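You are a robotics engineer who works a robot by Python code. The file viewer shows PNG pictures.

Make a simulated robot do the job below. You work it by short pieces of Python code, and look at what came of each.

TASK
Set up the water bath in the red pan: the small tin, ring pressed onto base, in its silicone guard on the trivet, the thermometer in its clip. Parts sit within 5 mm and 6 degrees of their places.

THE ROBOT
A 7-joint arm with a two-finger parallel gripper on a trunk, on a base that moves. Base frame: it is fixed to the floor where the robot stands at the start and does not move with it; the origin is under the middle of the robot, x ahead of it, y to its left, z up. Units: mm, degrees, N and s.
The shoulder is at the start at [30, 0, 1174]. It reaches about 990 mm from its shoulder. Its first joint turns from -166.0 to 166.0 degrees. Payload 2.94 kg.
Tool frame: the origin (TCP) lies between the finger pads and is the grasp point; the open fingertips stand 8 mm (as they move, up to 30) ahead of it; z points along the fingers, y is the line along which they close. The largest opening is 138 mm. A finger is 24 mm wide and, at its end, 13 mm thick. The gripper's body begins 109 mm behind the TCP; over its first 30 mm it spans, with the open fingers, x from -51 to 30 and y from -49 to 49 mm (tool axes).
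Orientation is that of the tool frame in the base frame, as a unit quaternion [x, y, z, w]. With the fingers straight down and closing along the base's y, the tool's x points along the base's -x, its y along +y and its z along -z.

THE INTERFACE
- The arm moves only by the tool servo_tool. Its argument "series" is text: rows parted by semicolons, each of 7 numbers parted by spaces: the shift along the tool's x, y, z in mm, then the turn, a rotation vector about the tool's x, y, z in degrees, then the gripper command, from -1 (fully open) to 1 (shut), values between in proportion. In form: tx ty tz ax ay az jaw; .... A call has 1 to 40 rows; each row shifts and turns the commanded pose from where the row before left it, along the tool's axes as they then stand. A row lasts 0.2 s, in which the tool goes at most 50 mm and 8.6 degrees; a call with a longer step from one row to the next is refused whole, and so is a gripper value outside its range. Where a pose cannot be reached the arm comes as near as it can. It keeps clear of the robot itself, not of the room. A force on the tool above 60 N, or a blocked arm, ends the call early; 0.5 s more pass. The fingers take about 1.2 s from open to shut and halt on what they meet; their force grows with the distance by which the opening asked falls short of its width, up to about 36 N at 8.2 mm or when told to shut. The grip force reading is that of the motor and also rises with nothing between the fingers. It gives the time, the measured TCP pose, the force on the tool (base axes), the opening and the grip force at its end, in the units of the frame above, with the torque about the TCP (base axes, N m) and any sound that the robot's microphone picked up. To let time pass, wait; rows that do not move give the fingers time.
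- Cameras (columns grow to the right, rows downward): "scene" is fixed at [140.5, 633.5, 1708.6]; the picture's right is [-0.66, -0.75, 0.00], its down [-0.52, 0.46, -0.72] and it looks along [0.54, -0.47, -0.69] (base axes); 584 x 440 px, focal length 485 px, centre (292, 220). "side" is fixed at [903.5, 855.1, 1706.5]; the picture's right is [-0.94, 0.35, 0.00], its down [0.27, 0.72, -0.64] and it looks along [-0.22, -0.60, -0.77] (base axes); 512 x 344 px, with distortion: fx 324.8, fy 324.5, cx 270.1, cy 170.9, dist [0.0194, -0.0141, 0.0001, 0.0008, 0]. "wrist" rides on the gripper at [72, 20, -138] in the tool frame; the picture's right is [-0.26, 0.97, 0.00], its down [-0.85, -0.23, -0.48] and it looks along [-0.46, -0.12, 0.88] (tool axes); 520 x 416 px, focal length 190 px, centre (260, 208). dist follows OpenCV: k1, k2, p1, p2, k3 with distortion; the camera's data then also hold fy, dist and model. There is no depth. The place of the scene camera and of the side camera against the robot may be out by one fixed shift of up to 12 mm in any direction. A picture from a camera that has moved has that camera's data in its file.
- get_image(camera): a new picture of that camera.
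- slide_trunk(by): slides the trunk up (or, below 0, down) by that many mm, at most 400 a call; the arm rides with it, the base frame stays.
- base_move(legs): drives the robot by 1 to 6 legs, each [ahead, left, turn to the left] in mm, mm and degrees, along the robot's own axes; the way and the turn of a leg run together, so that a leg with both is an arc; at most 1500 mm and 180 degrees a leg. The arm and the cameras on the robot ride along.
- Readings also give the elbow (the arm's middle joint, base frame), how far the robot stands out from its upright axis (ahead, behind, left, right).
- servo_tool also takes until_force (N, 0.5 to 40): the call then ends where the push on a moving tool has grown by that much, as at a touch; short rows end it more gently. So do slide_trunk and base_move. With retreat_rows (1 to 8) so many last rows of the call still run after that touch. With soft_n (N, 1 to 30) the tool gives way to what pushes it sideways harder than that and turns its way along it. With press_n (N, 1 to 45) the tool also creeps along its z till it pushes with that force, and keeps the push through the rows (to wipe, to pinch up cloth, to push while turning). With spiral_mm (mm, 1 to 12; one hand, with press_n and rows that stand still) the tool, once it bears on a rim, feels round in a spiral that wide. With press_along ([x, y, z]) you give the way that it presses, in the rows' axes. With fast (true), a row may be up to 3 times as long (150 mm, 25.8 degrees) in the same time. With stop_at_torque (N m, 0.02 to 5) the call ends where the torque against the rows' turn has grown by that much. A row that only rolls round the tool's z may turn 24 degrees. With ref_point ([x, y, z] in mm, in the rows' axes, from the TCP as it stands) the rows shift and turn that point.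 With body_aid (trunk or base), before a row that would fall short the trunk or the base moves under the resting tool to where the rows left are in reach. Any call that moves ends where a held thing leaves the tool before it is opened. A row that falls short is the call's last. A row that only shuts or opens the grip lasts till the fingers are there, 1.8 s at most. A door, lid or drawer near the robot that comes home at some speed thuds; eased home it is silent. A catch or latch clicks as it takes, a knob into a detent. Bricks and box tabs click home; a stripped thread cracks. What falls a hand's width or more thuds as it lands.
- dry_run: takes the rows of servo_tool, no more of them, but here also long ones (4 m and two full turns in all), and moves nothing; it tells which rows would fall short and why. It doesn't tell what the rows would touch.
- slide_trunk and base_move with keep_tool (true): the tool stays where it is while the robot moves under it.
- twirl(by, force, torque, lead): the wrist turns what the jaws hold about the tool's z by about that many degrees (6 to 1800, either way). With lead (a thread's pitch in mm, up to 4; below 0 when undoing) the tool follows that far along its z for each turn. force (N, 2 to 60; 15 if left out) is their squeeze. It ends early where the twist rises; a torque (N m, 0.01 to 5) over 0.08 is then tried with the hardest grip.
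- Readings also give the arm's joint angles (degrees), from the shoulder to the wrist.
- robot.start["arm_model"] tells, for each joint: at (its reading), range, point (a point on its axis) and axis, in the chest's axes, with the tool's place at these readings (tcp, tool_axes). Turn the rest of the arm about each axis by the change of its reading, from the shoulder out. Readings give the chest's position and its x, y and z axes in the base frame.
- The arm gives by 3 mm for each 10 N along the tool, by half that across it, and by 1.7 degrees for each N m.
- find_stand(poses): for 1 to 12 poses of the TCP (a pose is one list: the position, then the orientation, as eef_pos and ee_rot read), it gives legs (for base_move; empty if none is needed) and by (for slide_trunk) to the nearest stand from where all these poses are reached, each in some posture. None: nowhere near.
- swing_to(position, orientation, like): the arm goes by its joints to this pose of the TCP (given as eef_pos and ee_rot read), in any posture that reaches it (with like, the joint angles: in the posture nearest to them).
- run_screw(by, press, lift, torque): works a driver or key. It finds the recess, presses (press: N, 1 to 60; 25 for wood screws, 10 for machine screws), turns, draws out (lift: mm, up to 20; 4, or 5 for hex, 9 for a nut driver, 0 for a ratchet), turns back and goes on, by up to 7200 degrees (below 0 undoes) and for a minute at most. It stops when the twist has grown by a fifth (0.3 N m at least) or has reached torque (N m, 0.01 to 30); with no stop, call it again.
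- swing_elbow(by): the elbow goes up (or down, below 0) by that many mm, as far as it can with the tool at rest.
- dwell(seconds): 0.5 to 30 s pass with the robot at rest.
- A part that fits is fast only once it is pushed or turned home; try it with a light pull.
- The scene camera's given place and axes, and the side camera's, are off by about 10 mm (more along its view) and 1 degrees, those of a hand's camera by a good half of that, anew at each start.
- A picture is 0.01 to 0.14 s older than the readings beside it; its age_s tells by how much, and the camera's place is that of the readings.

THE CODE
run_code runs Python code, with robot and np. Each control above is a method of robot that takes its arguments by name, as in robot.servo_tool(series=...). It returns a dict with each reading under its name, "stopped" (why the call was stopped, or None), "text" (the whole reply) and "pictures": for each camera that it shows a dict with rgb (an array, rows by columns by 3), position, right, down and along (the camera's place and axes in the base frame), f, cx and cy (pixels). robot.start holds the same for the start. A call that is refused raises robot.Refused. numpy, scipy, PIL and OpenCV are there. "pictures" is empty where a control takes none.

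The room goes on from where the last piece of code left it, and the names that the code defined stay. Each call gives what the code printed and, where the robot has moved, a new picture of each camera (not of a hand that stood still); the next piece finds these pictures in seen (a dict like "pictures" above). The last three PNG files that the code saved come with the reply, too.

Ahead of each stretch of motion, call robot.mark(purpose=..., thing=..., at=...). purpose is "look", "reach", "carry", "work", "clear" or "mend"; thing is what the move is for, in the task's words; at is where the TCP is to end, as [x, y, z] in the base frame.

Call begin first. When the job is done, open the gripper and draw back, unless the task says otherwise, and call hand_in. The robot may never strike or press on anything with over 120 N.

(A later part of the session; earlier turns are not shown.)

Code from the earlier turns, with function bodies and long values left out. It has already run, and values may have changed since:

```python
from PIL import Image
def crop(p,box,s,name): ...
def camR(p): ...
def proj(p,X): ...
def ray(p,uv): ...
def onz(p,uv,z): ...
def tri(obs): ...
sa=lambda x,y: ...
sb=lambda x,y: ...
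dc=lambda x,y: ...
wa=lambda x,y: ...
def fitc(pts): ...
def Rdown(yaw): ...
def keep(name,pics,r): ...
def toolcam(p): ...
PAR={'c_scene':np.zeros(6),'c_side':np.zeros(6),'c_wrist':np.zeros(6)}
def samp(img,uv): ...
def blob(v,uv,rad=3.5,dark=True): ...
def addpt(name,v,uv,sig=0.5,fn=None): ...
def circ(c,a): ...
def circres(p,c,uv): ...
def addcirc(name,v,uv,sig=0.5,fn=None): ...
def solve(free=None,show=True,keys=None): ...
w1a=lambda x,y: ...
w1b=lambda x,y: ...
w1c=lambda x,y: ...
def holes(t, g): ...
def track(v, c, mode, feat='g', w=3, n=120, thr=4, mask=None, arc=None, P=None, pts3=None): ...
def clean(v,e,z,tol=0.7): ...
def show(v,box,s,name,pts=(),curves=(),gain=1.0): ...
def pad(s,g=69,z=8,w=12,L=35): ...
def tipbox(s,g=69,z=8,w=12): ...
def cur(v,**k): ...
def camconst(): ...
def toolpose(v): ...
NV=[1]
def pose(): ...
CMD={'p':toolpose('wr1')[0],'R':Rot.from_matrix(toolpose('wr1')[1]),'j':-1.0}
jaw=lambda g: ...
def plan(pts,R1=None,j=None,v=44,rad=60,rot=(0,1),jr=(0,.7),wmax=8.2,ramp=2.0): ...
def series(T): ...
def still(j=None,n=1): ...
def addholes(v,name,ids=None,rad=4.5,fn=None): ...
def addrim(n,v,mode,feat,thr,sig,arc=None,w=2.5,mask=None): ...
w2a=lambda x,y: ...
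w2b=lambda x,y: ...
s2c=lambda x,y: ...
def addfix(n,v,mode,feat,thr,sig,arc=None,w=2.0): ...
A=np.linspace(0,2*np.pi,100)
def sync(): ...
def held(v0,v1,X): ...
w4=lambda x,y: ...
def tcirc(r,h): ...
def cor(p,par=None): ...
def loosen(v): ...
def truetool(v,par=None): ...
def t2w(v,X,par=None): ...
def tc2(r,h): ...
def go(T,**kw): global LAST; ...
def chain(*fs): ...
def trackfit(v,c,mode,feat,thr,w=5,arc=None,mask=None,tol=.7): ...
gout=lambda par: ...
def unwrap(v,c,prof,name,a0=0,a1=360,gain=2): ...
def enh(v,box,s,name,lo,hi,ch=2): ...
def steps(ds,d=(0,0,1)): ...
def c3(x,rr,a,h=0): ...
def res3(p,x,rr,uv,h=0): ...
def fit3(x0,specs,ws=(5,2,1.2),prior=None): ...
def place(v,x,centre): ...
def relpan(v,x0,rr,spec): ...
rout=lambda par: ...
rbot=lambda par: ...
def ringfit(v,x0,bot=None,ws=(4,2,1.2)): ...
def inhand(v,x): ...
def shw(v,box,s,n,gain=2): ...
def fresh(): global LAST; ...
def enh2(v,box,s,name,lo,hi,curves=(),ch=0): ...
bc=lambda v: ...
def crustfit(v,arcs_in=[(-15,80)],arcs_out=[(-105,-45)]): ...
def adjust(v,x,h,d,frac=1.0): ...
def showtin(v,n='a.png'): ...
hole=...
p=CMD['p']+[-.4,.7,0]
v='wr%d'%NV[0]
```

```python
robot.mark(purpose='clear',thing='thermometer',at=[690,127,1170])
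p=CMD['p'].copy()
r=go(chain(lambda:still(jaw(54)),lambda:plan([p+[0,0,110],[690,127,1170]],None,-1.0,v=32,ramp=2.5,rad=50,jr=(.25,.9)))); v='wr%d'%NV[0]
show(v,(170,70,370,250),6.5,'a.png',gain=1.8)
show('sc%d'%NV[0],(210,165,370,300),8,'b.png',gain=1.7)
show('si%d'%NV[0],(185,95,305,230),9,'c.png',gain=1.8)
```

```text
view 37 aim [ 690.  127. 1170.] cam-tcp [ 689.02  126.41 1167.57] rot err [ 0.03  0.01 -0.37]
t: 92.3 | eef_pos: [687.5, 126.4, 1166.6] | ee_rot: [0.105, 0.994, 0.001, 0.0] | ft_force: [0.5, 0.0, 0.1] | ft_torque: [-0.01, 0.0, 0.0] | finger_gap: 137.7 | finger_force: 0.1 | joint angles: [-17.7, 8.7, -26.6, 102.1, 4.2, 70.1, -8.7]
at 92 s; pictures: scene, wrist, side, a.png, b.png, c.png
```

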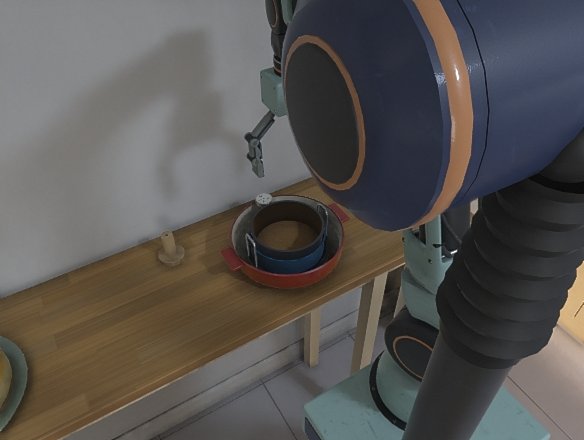

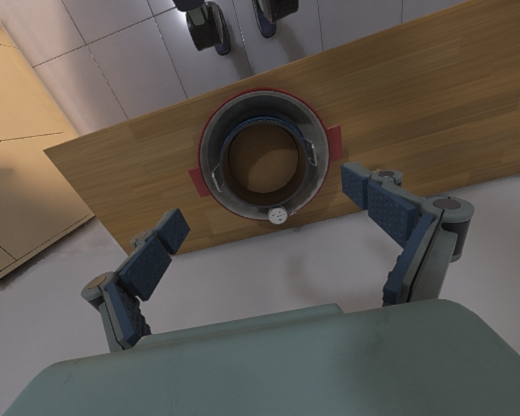

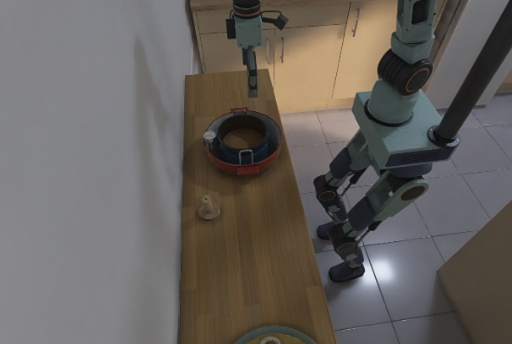

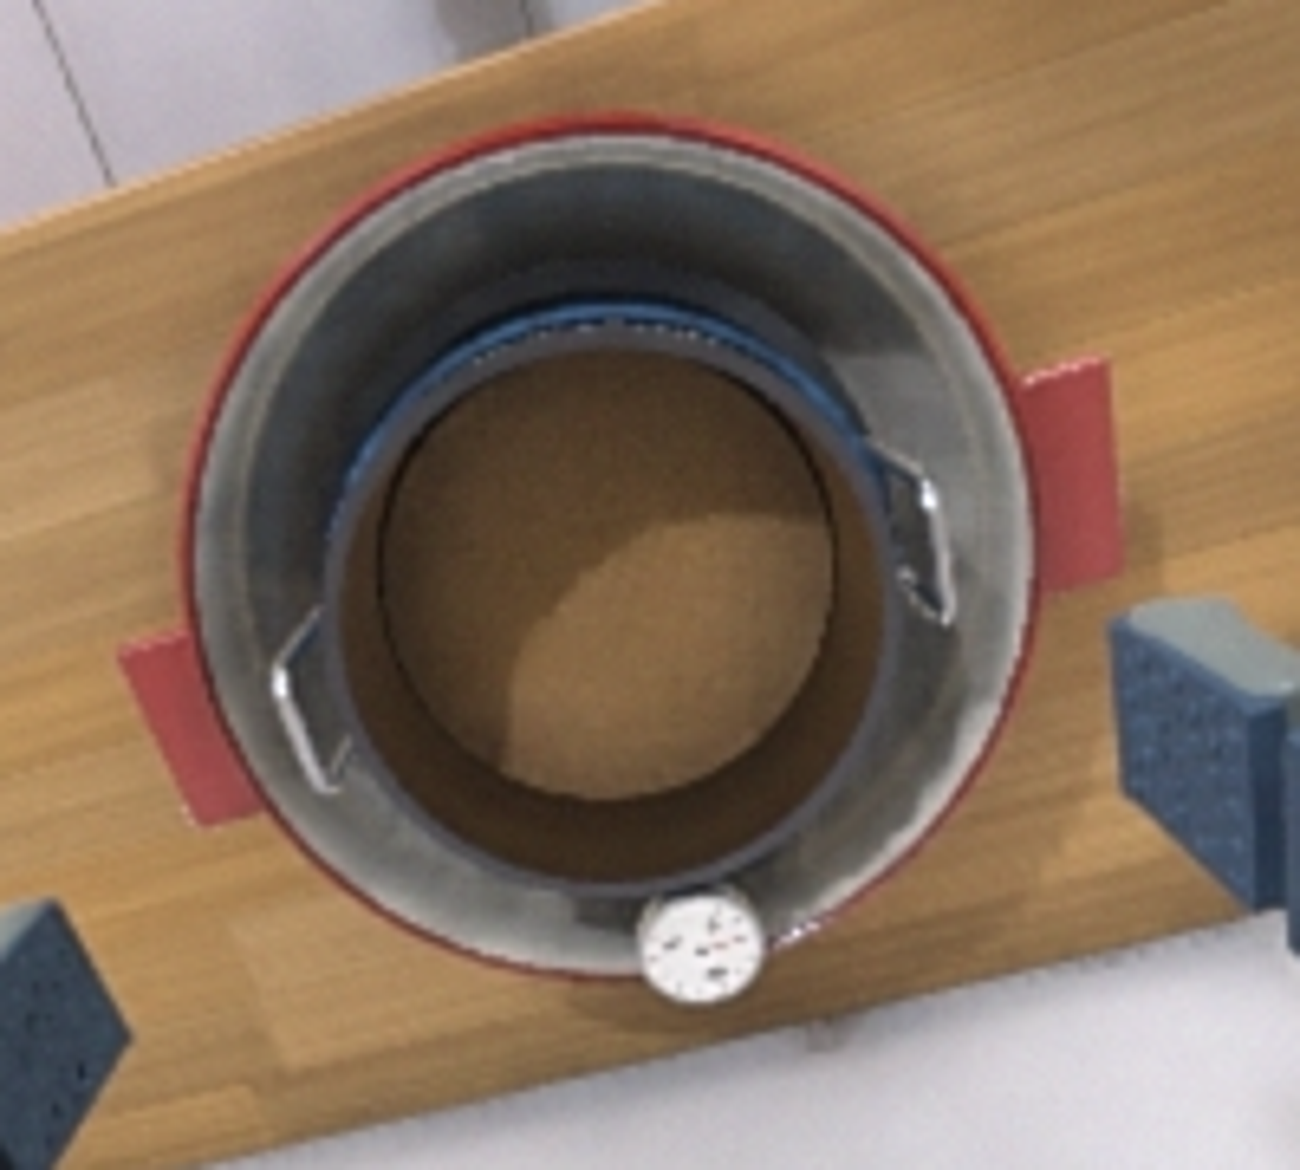

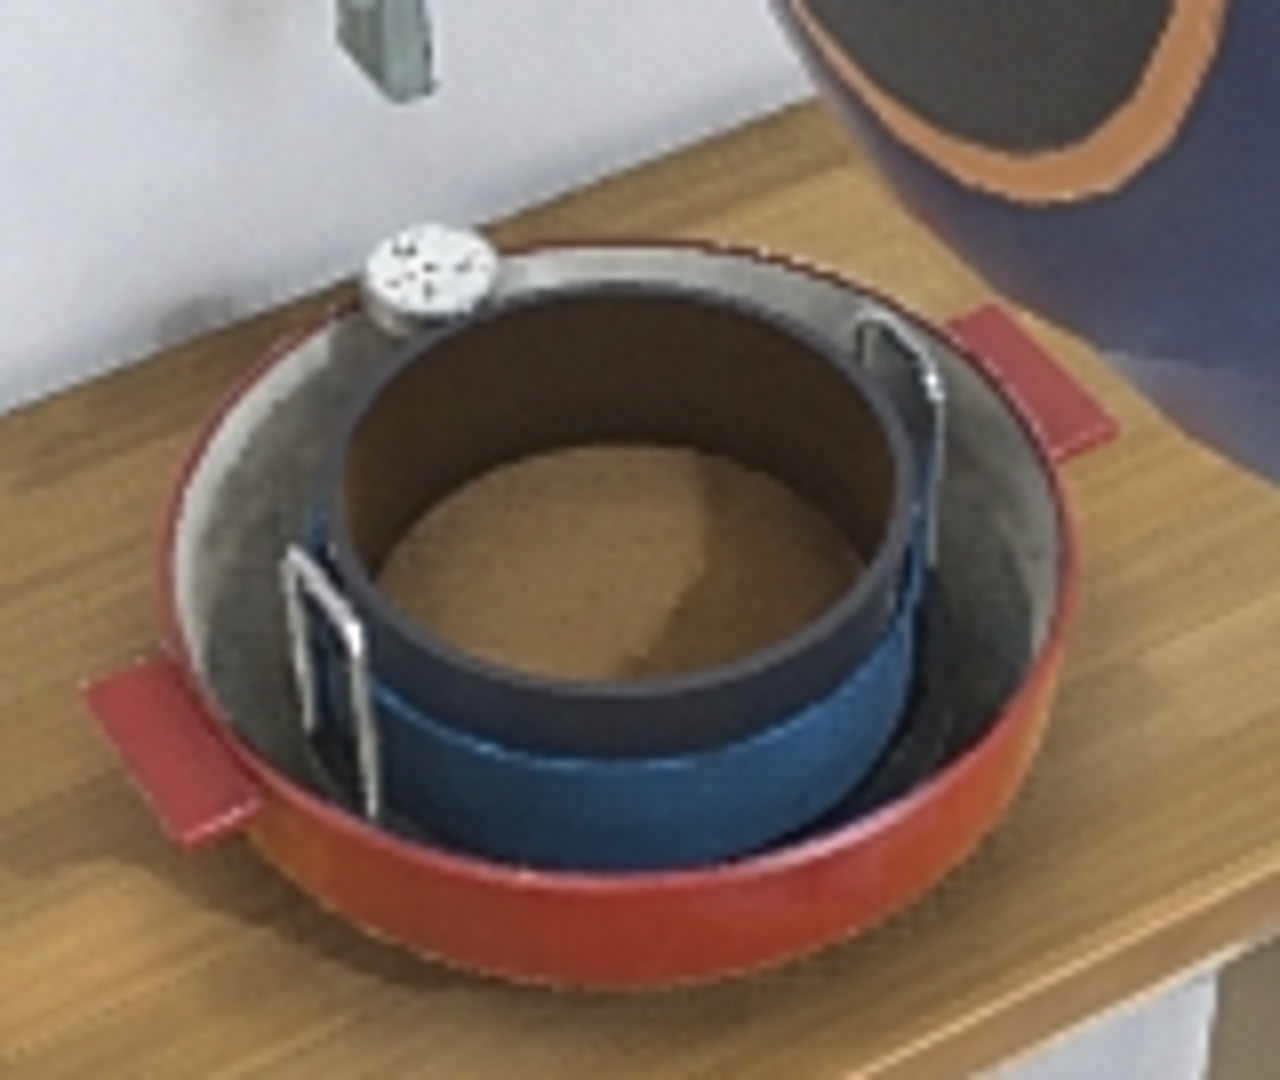

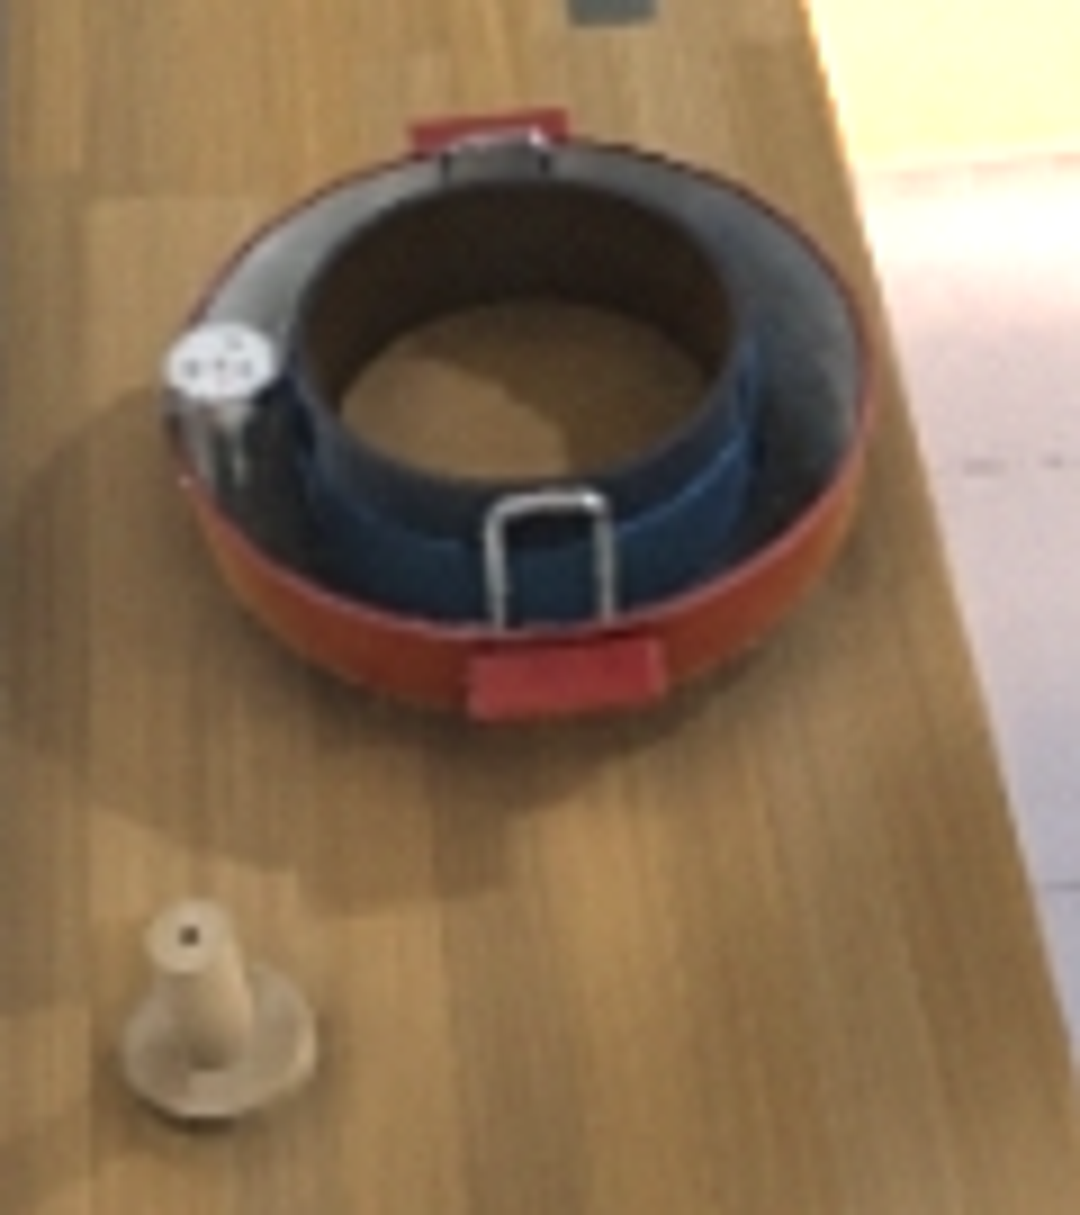

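```python
n=NV[0]; w,s_,d_='wr%d'%n,'sc%d'%n,'si%d'%n
loosen(w); addrim('pan',w,'in','G',12,.3); solve(free=['d_'+w],keys=[('pan',w)])
xr,_=fit3([721,120,964,0,0],[(w,75.2,0,'out','br',3,None),(s_,75.0,0,'out','br',3,None)],ws=(2,1.2)); print('tin rel pan',xr[:3]-PAR['pan'][:3],'tilt',xr[3:])
xc,_=fit3([721,120,906.5,0,0],[(w,72.6,0,'in','R',4,[(-130,110)]),(s_,72.6,0,'in','R',4,[(-90,10)])],ws=(2,1.2)); print('crust rel tin',xc[:3]-xr[:3],'(was -58)')
xg,_=fit3([721,120,939,0,0],[(w,85.8,0,'in','br',5,[(90,260)])],ws=(2,1.2),prior=np.array([100,100,.3,.1,.1])); print('guard rel pan',xg[:3]-PAR['pan'][:3])
a_=lambda x,y:(170+x/6.5,70+y/6.5); b_=lambda x,y:(210+x/8,165+y/8)
hs=[tri([(cor(w),a_(*p1)),(cor(s_),b_(*p2))])[0] for p1,p2 in (((925,480),(356,628)),((948,618),(293,552)),((279,672),(933,385)),((325,788),(865,315)))]
print('trivet rel pan',np.mean(hs,0)-PAR['pan'][:3])
hub,res=tri([(cor(w),a_(701,951)),(cor(s_),b_(431,267)),(cor(d_),(185+221/9,95+358/9))]); print('hub rel clip',hub-PAR['clip'],res,'in stand',PAR['dial']-hole)
```

```text
pan wr37 110 [720.01 121.57 940.73 122.66]
d_wr37 [ 0.64 -0.54  0.32 -0.1  -0.12 -0.01] +- [0.47 0.47 0.38 0.1  0.11 0.12]
{'pan/wr37': 0.1}
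fit [721.01 119.96 964.36  -0.12   0.18] [106, 120] med 0.18
tin rel pan [-0.4  -0.49 23.63] tilt [-0.12  0.18]
fit [721.85 119.86 900.22  -3.17  -3.71] [80, 34] med 0.1
crust rel tin [  0.84  -0.1  -64.14] (was -58)
fit [721.19 119.97 939.02   0.     0.  ] [44] med 0.11
guard rel pan [-0.22 -0.48 -1.72]
trivet rel pan [-1.57 -1.04 28.88]
hub rel clip [-0.51 -0.76 13.95] [array([ 0.1, -0. ]), array([ 0.2, -0.3]), array([0.1, 0.2])] in stand [-0.08  1.07 12.43]
at 92 s; pictures: none, as the robot has not moved
```

```python
tiles=[]
for v,box in (('wr34',(140,0,340,170)),(w,(205,105,325,207)),(s_,(240,185,340,270))):
    x=xr
    if v=='wr34': x,_=fit3(xr,[(v,75.4,0,'out','br',3,None)],ws=(3,2,1.2),prior=np.array([100,100,100,.1,.1]))
    show(v,box,600/(box[2]-box[0]),'a.png',[proj(cor(v),c3(x,72.4,A[::3],-58))],gain=2.4); tiles.append(np.array(Image.open('a.png'))[:505])
Image.fromarray(np.hstack(tiles)).save('a.png')
for v in ('wr25','wr26','wr29','wr30'):
    x0=np.r_[t2w(v,[-.3,77.5,{'wr25':12,'wr26':15.5,'wr29':15}[v]]),0,0] if v!='wr30' else xr
    x,_=ringfit(v,x0); y,_=fit3(np.r_[c3(x,0,np.zeros(1),-58)[0],x[3:]],[(v,72.4,0,'in','R',3,[(-110,80)])],ws=(2,1.2),prior=np.array([100,100,100,.02,.02])); print(v,'crust rel rim',y[:3]-x[:3])
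```

```text
fit [721.64 119.59 966.45  -0.12   0.18] [85] med 0.11
fit [849.71 537.57 947.03   0.09  -0.12] [77] med 0.1
fit [849.64 536.91 888.83   0.09  -0.12] [64] med 0.08
wr25 crust rel rim [ -0.08  -0.67 -58.2 ]
fit [849.71 537.17 967.12   0.44   1.07] [79] med 0.11
fit [848.66 536.72 908.86   0.44   1.07] [64] med 0.09
wr26 crust rel rim [ -1.06  -0.45 -58.26]
fit [720.66 120.26 964.55   0.28  -0.03] [78] med 0.1
fit [721.16 119.47 906.02   0.28  -0.03] [64] med 0.1
wr29 crust rel rim [  0.5   -0.79 -58.54]
fit [719.71 120.94 964.86   0.19   0.07] [78] med 0.1
fit [720.24 120.05 905.92   0.19   0.07] [64] med 0.09
wr30 crust rel rim [  0.54  -0.89 -58.93]
at 92 s; pictures: a.png
```

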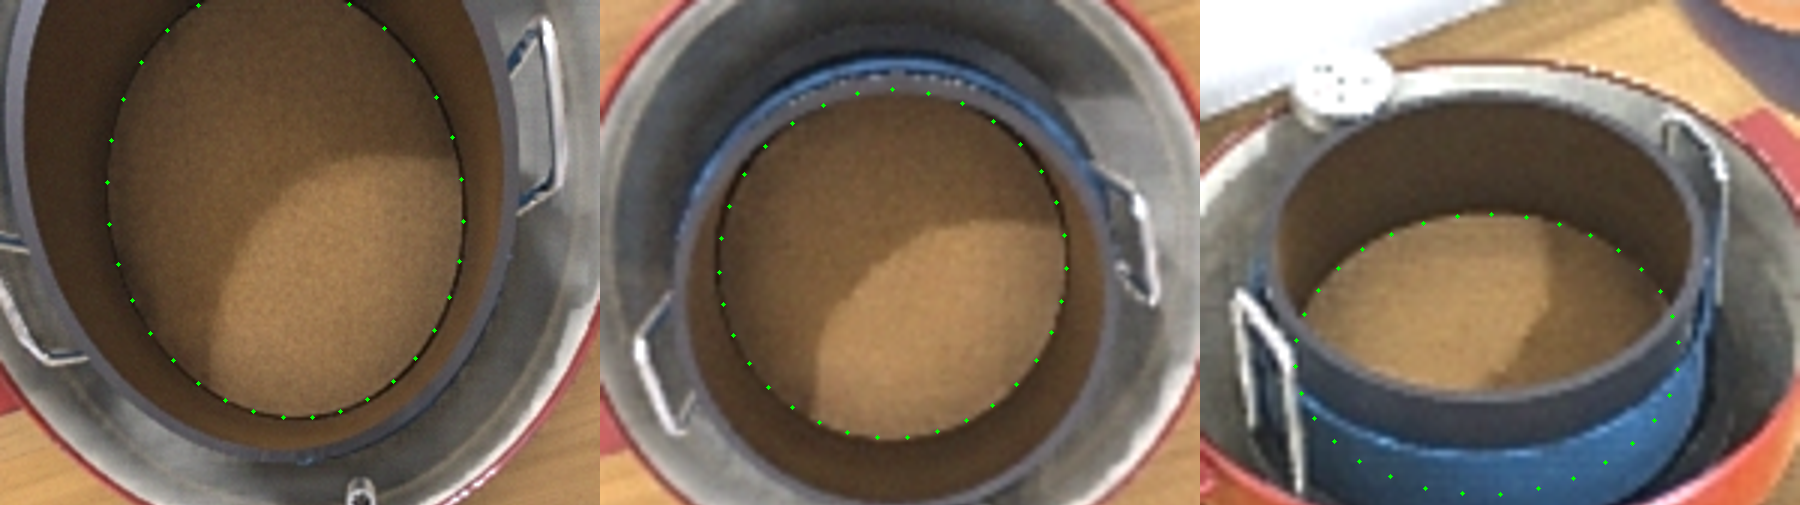

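Request:
hand_in()

```text
Handed in.
```

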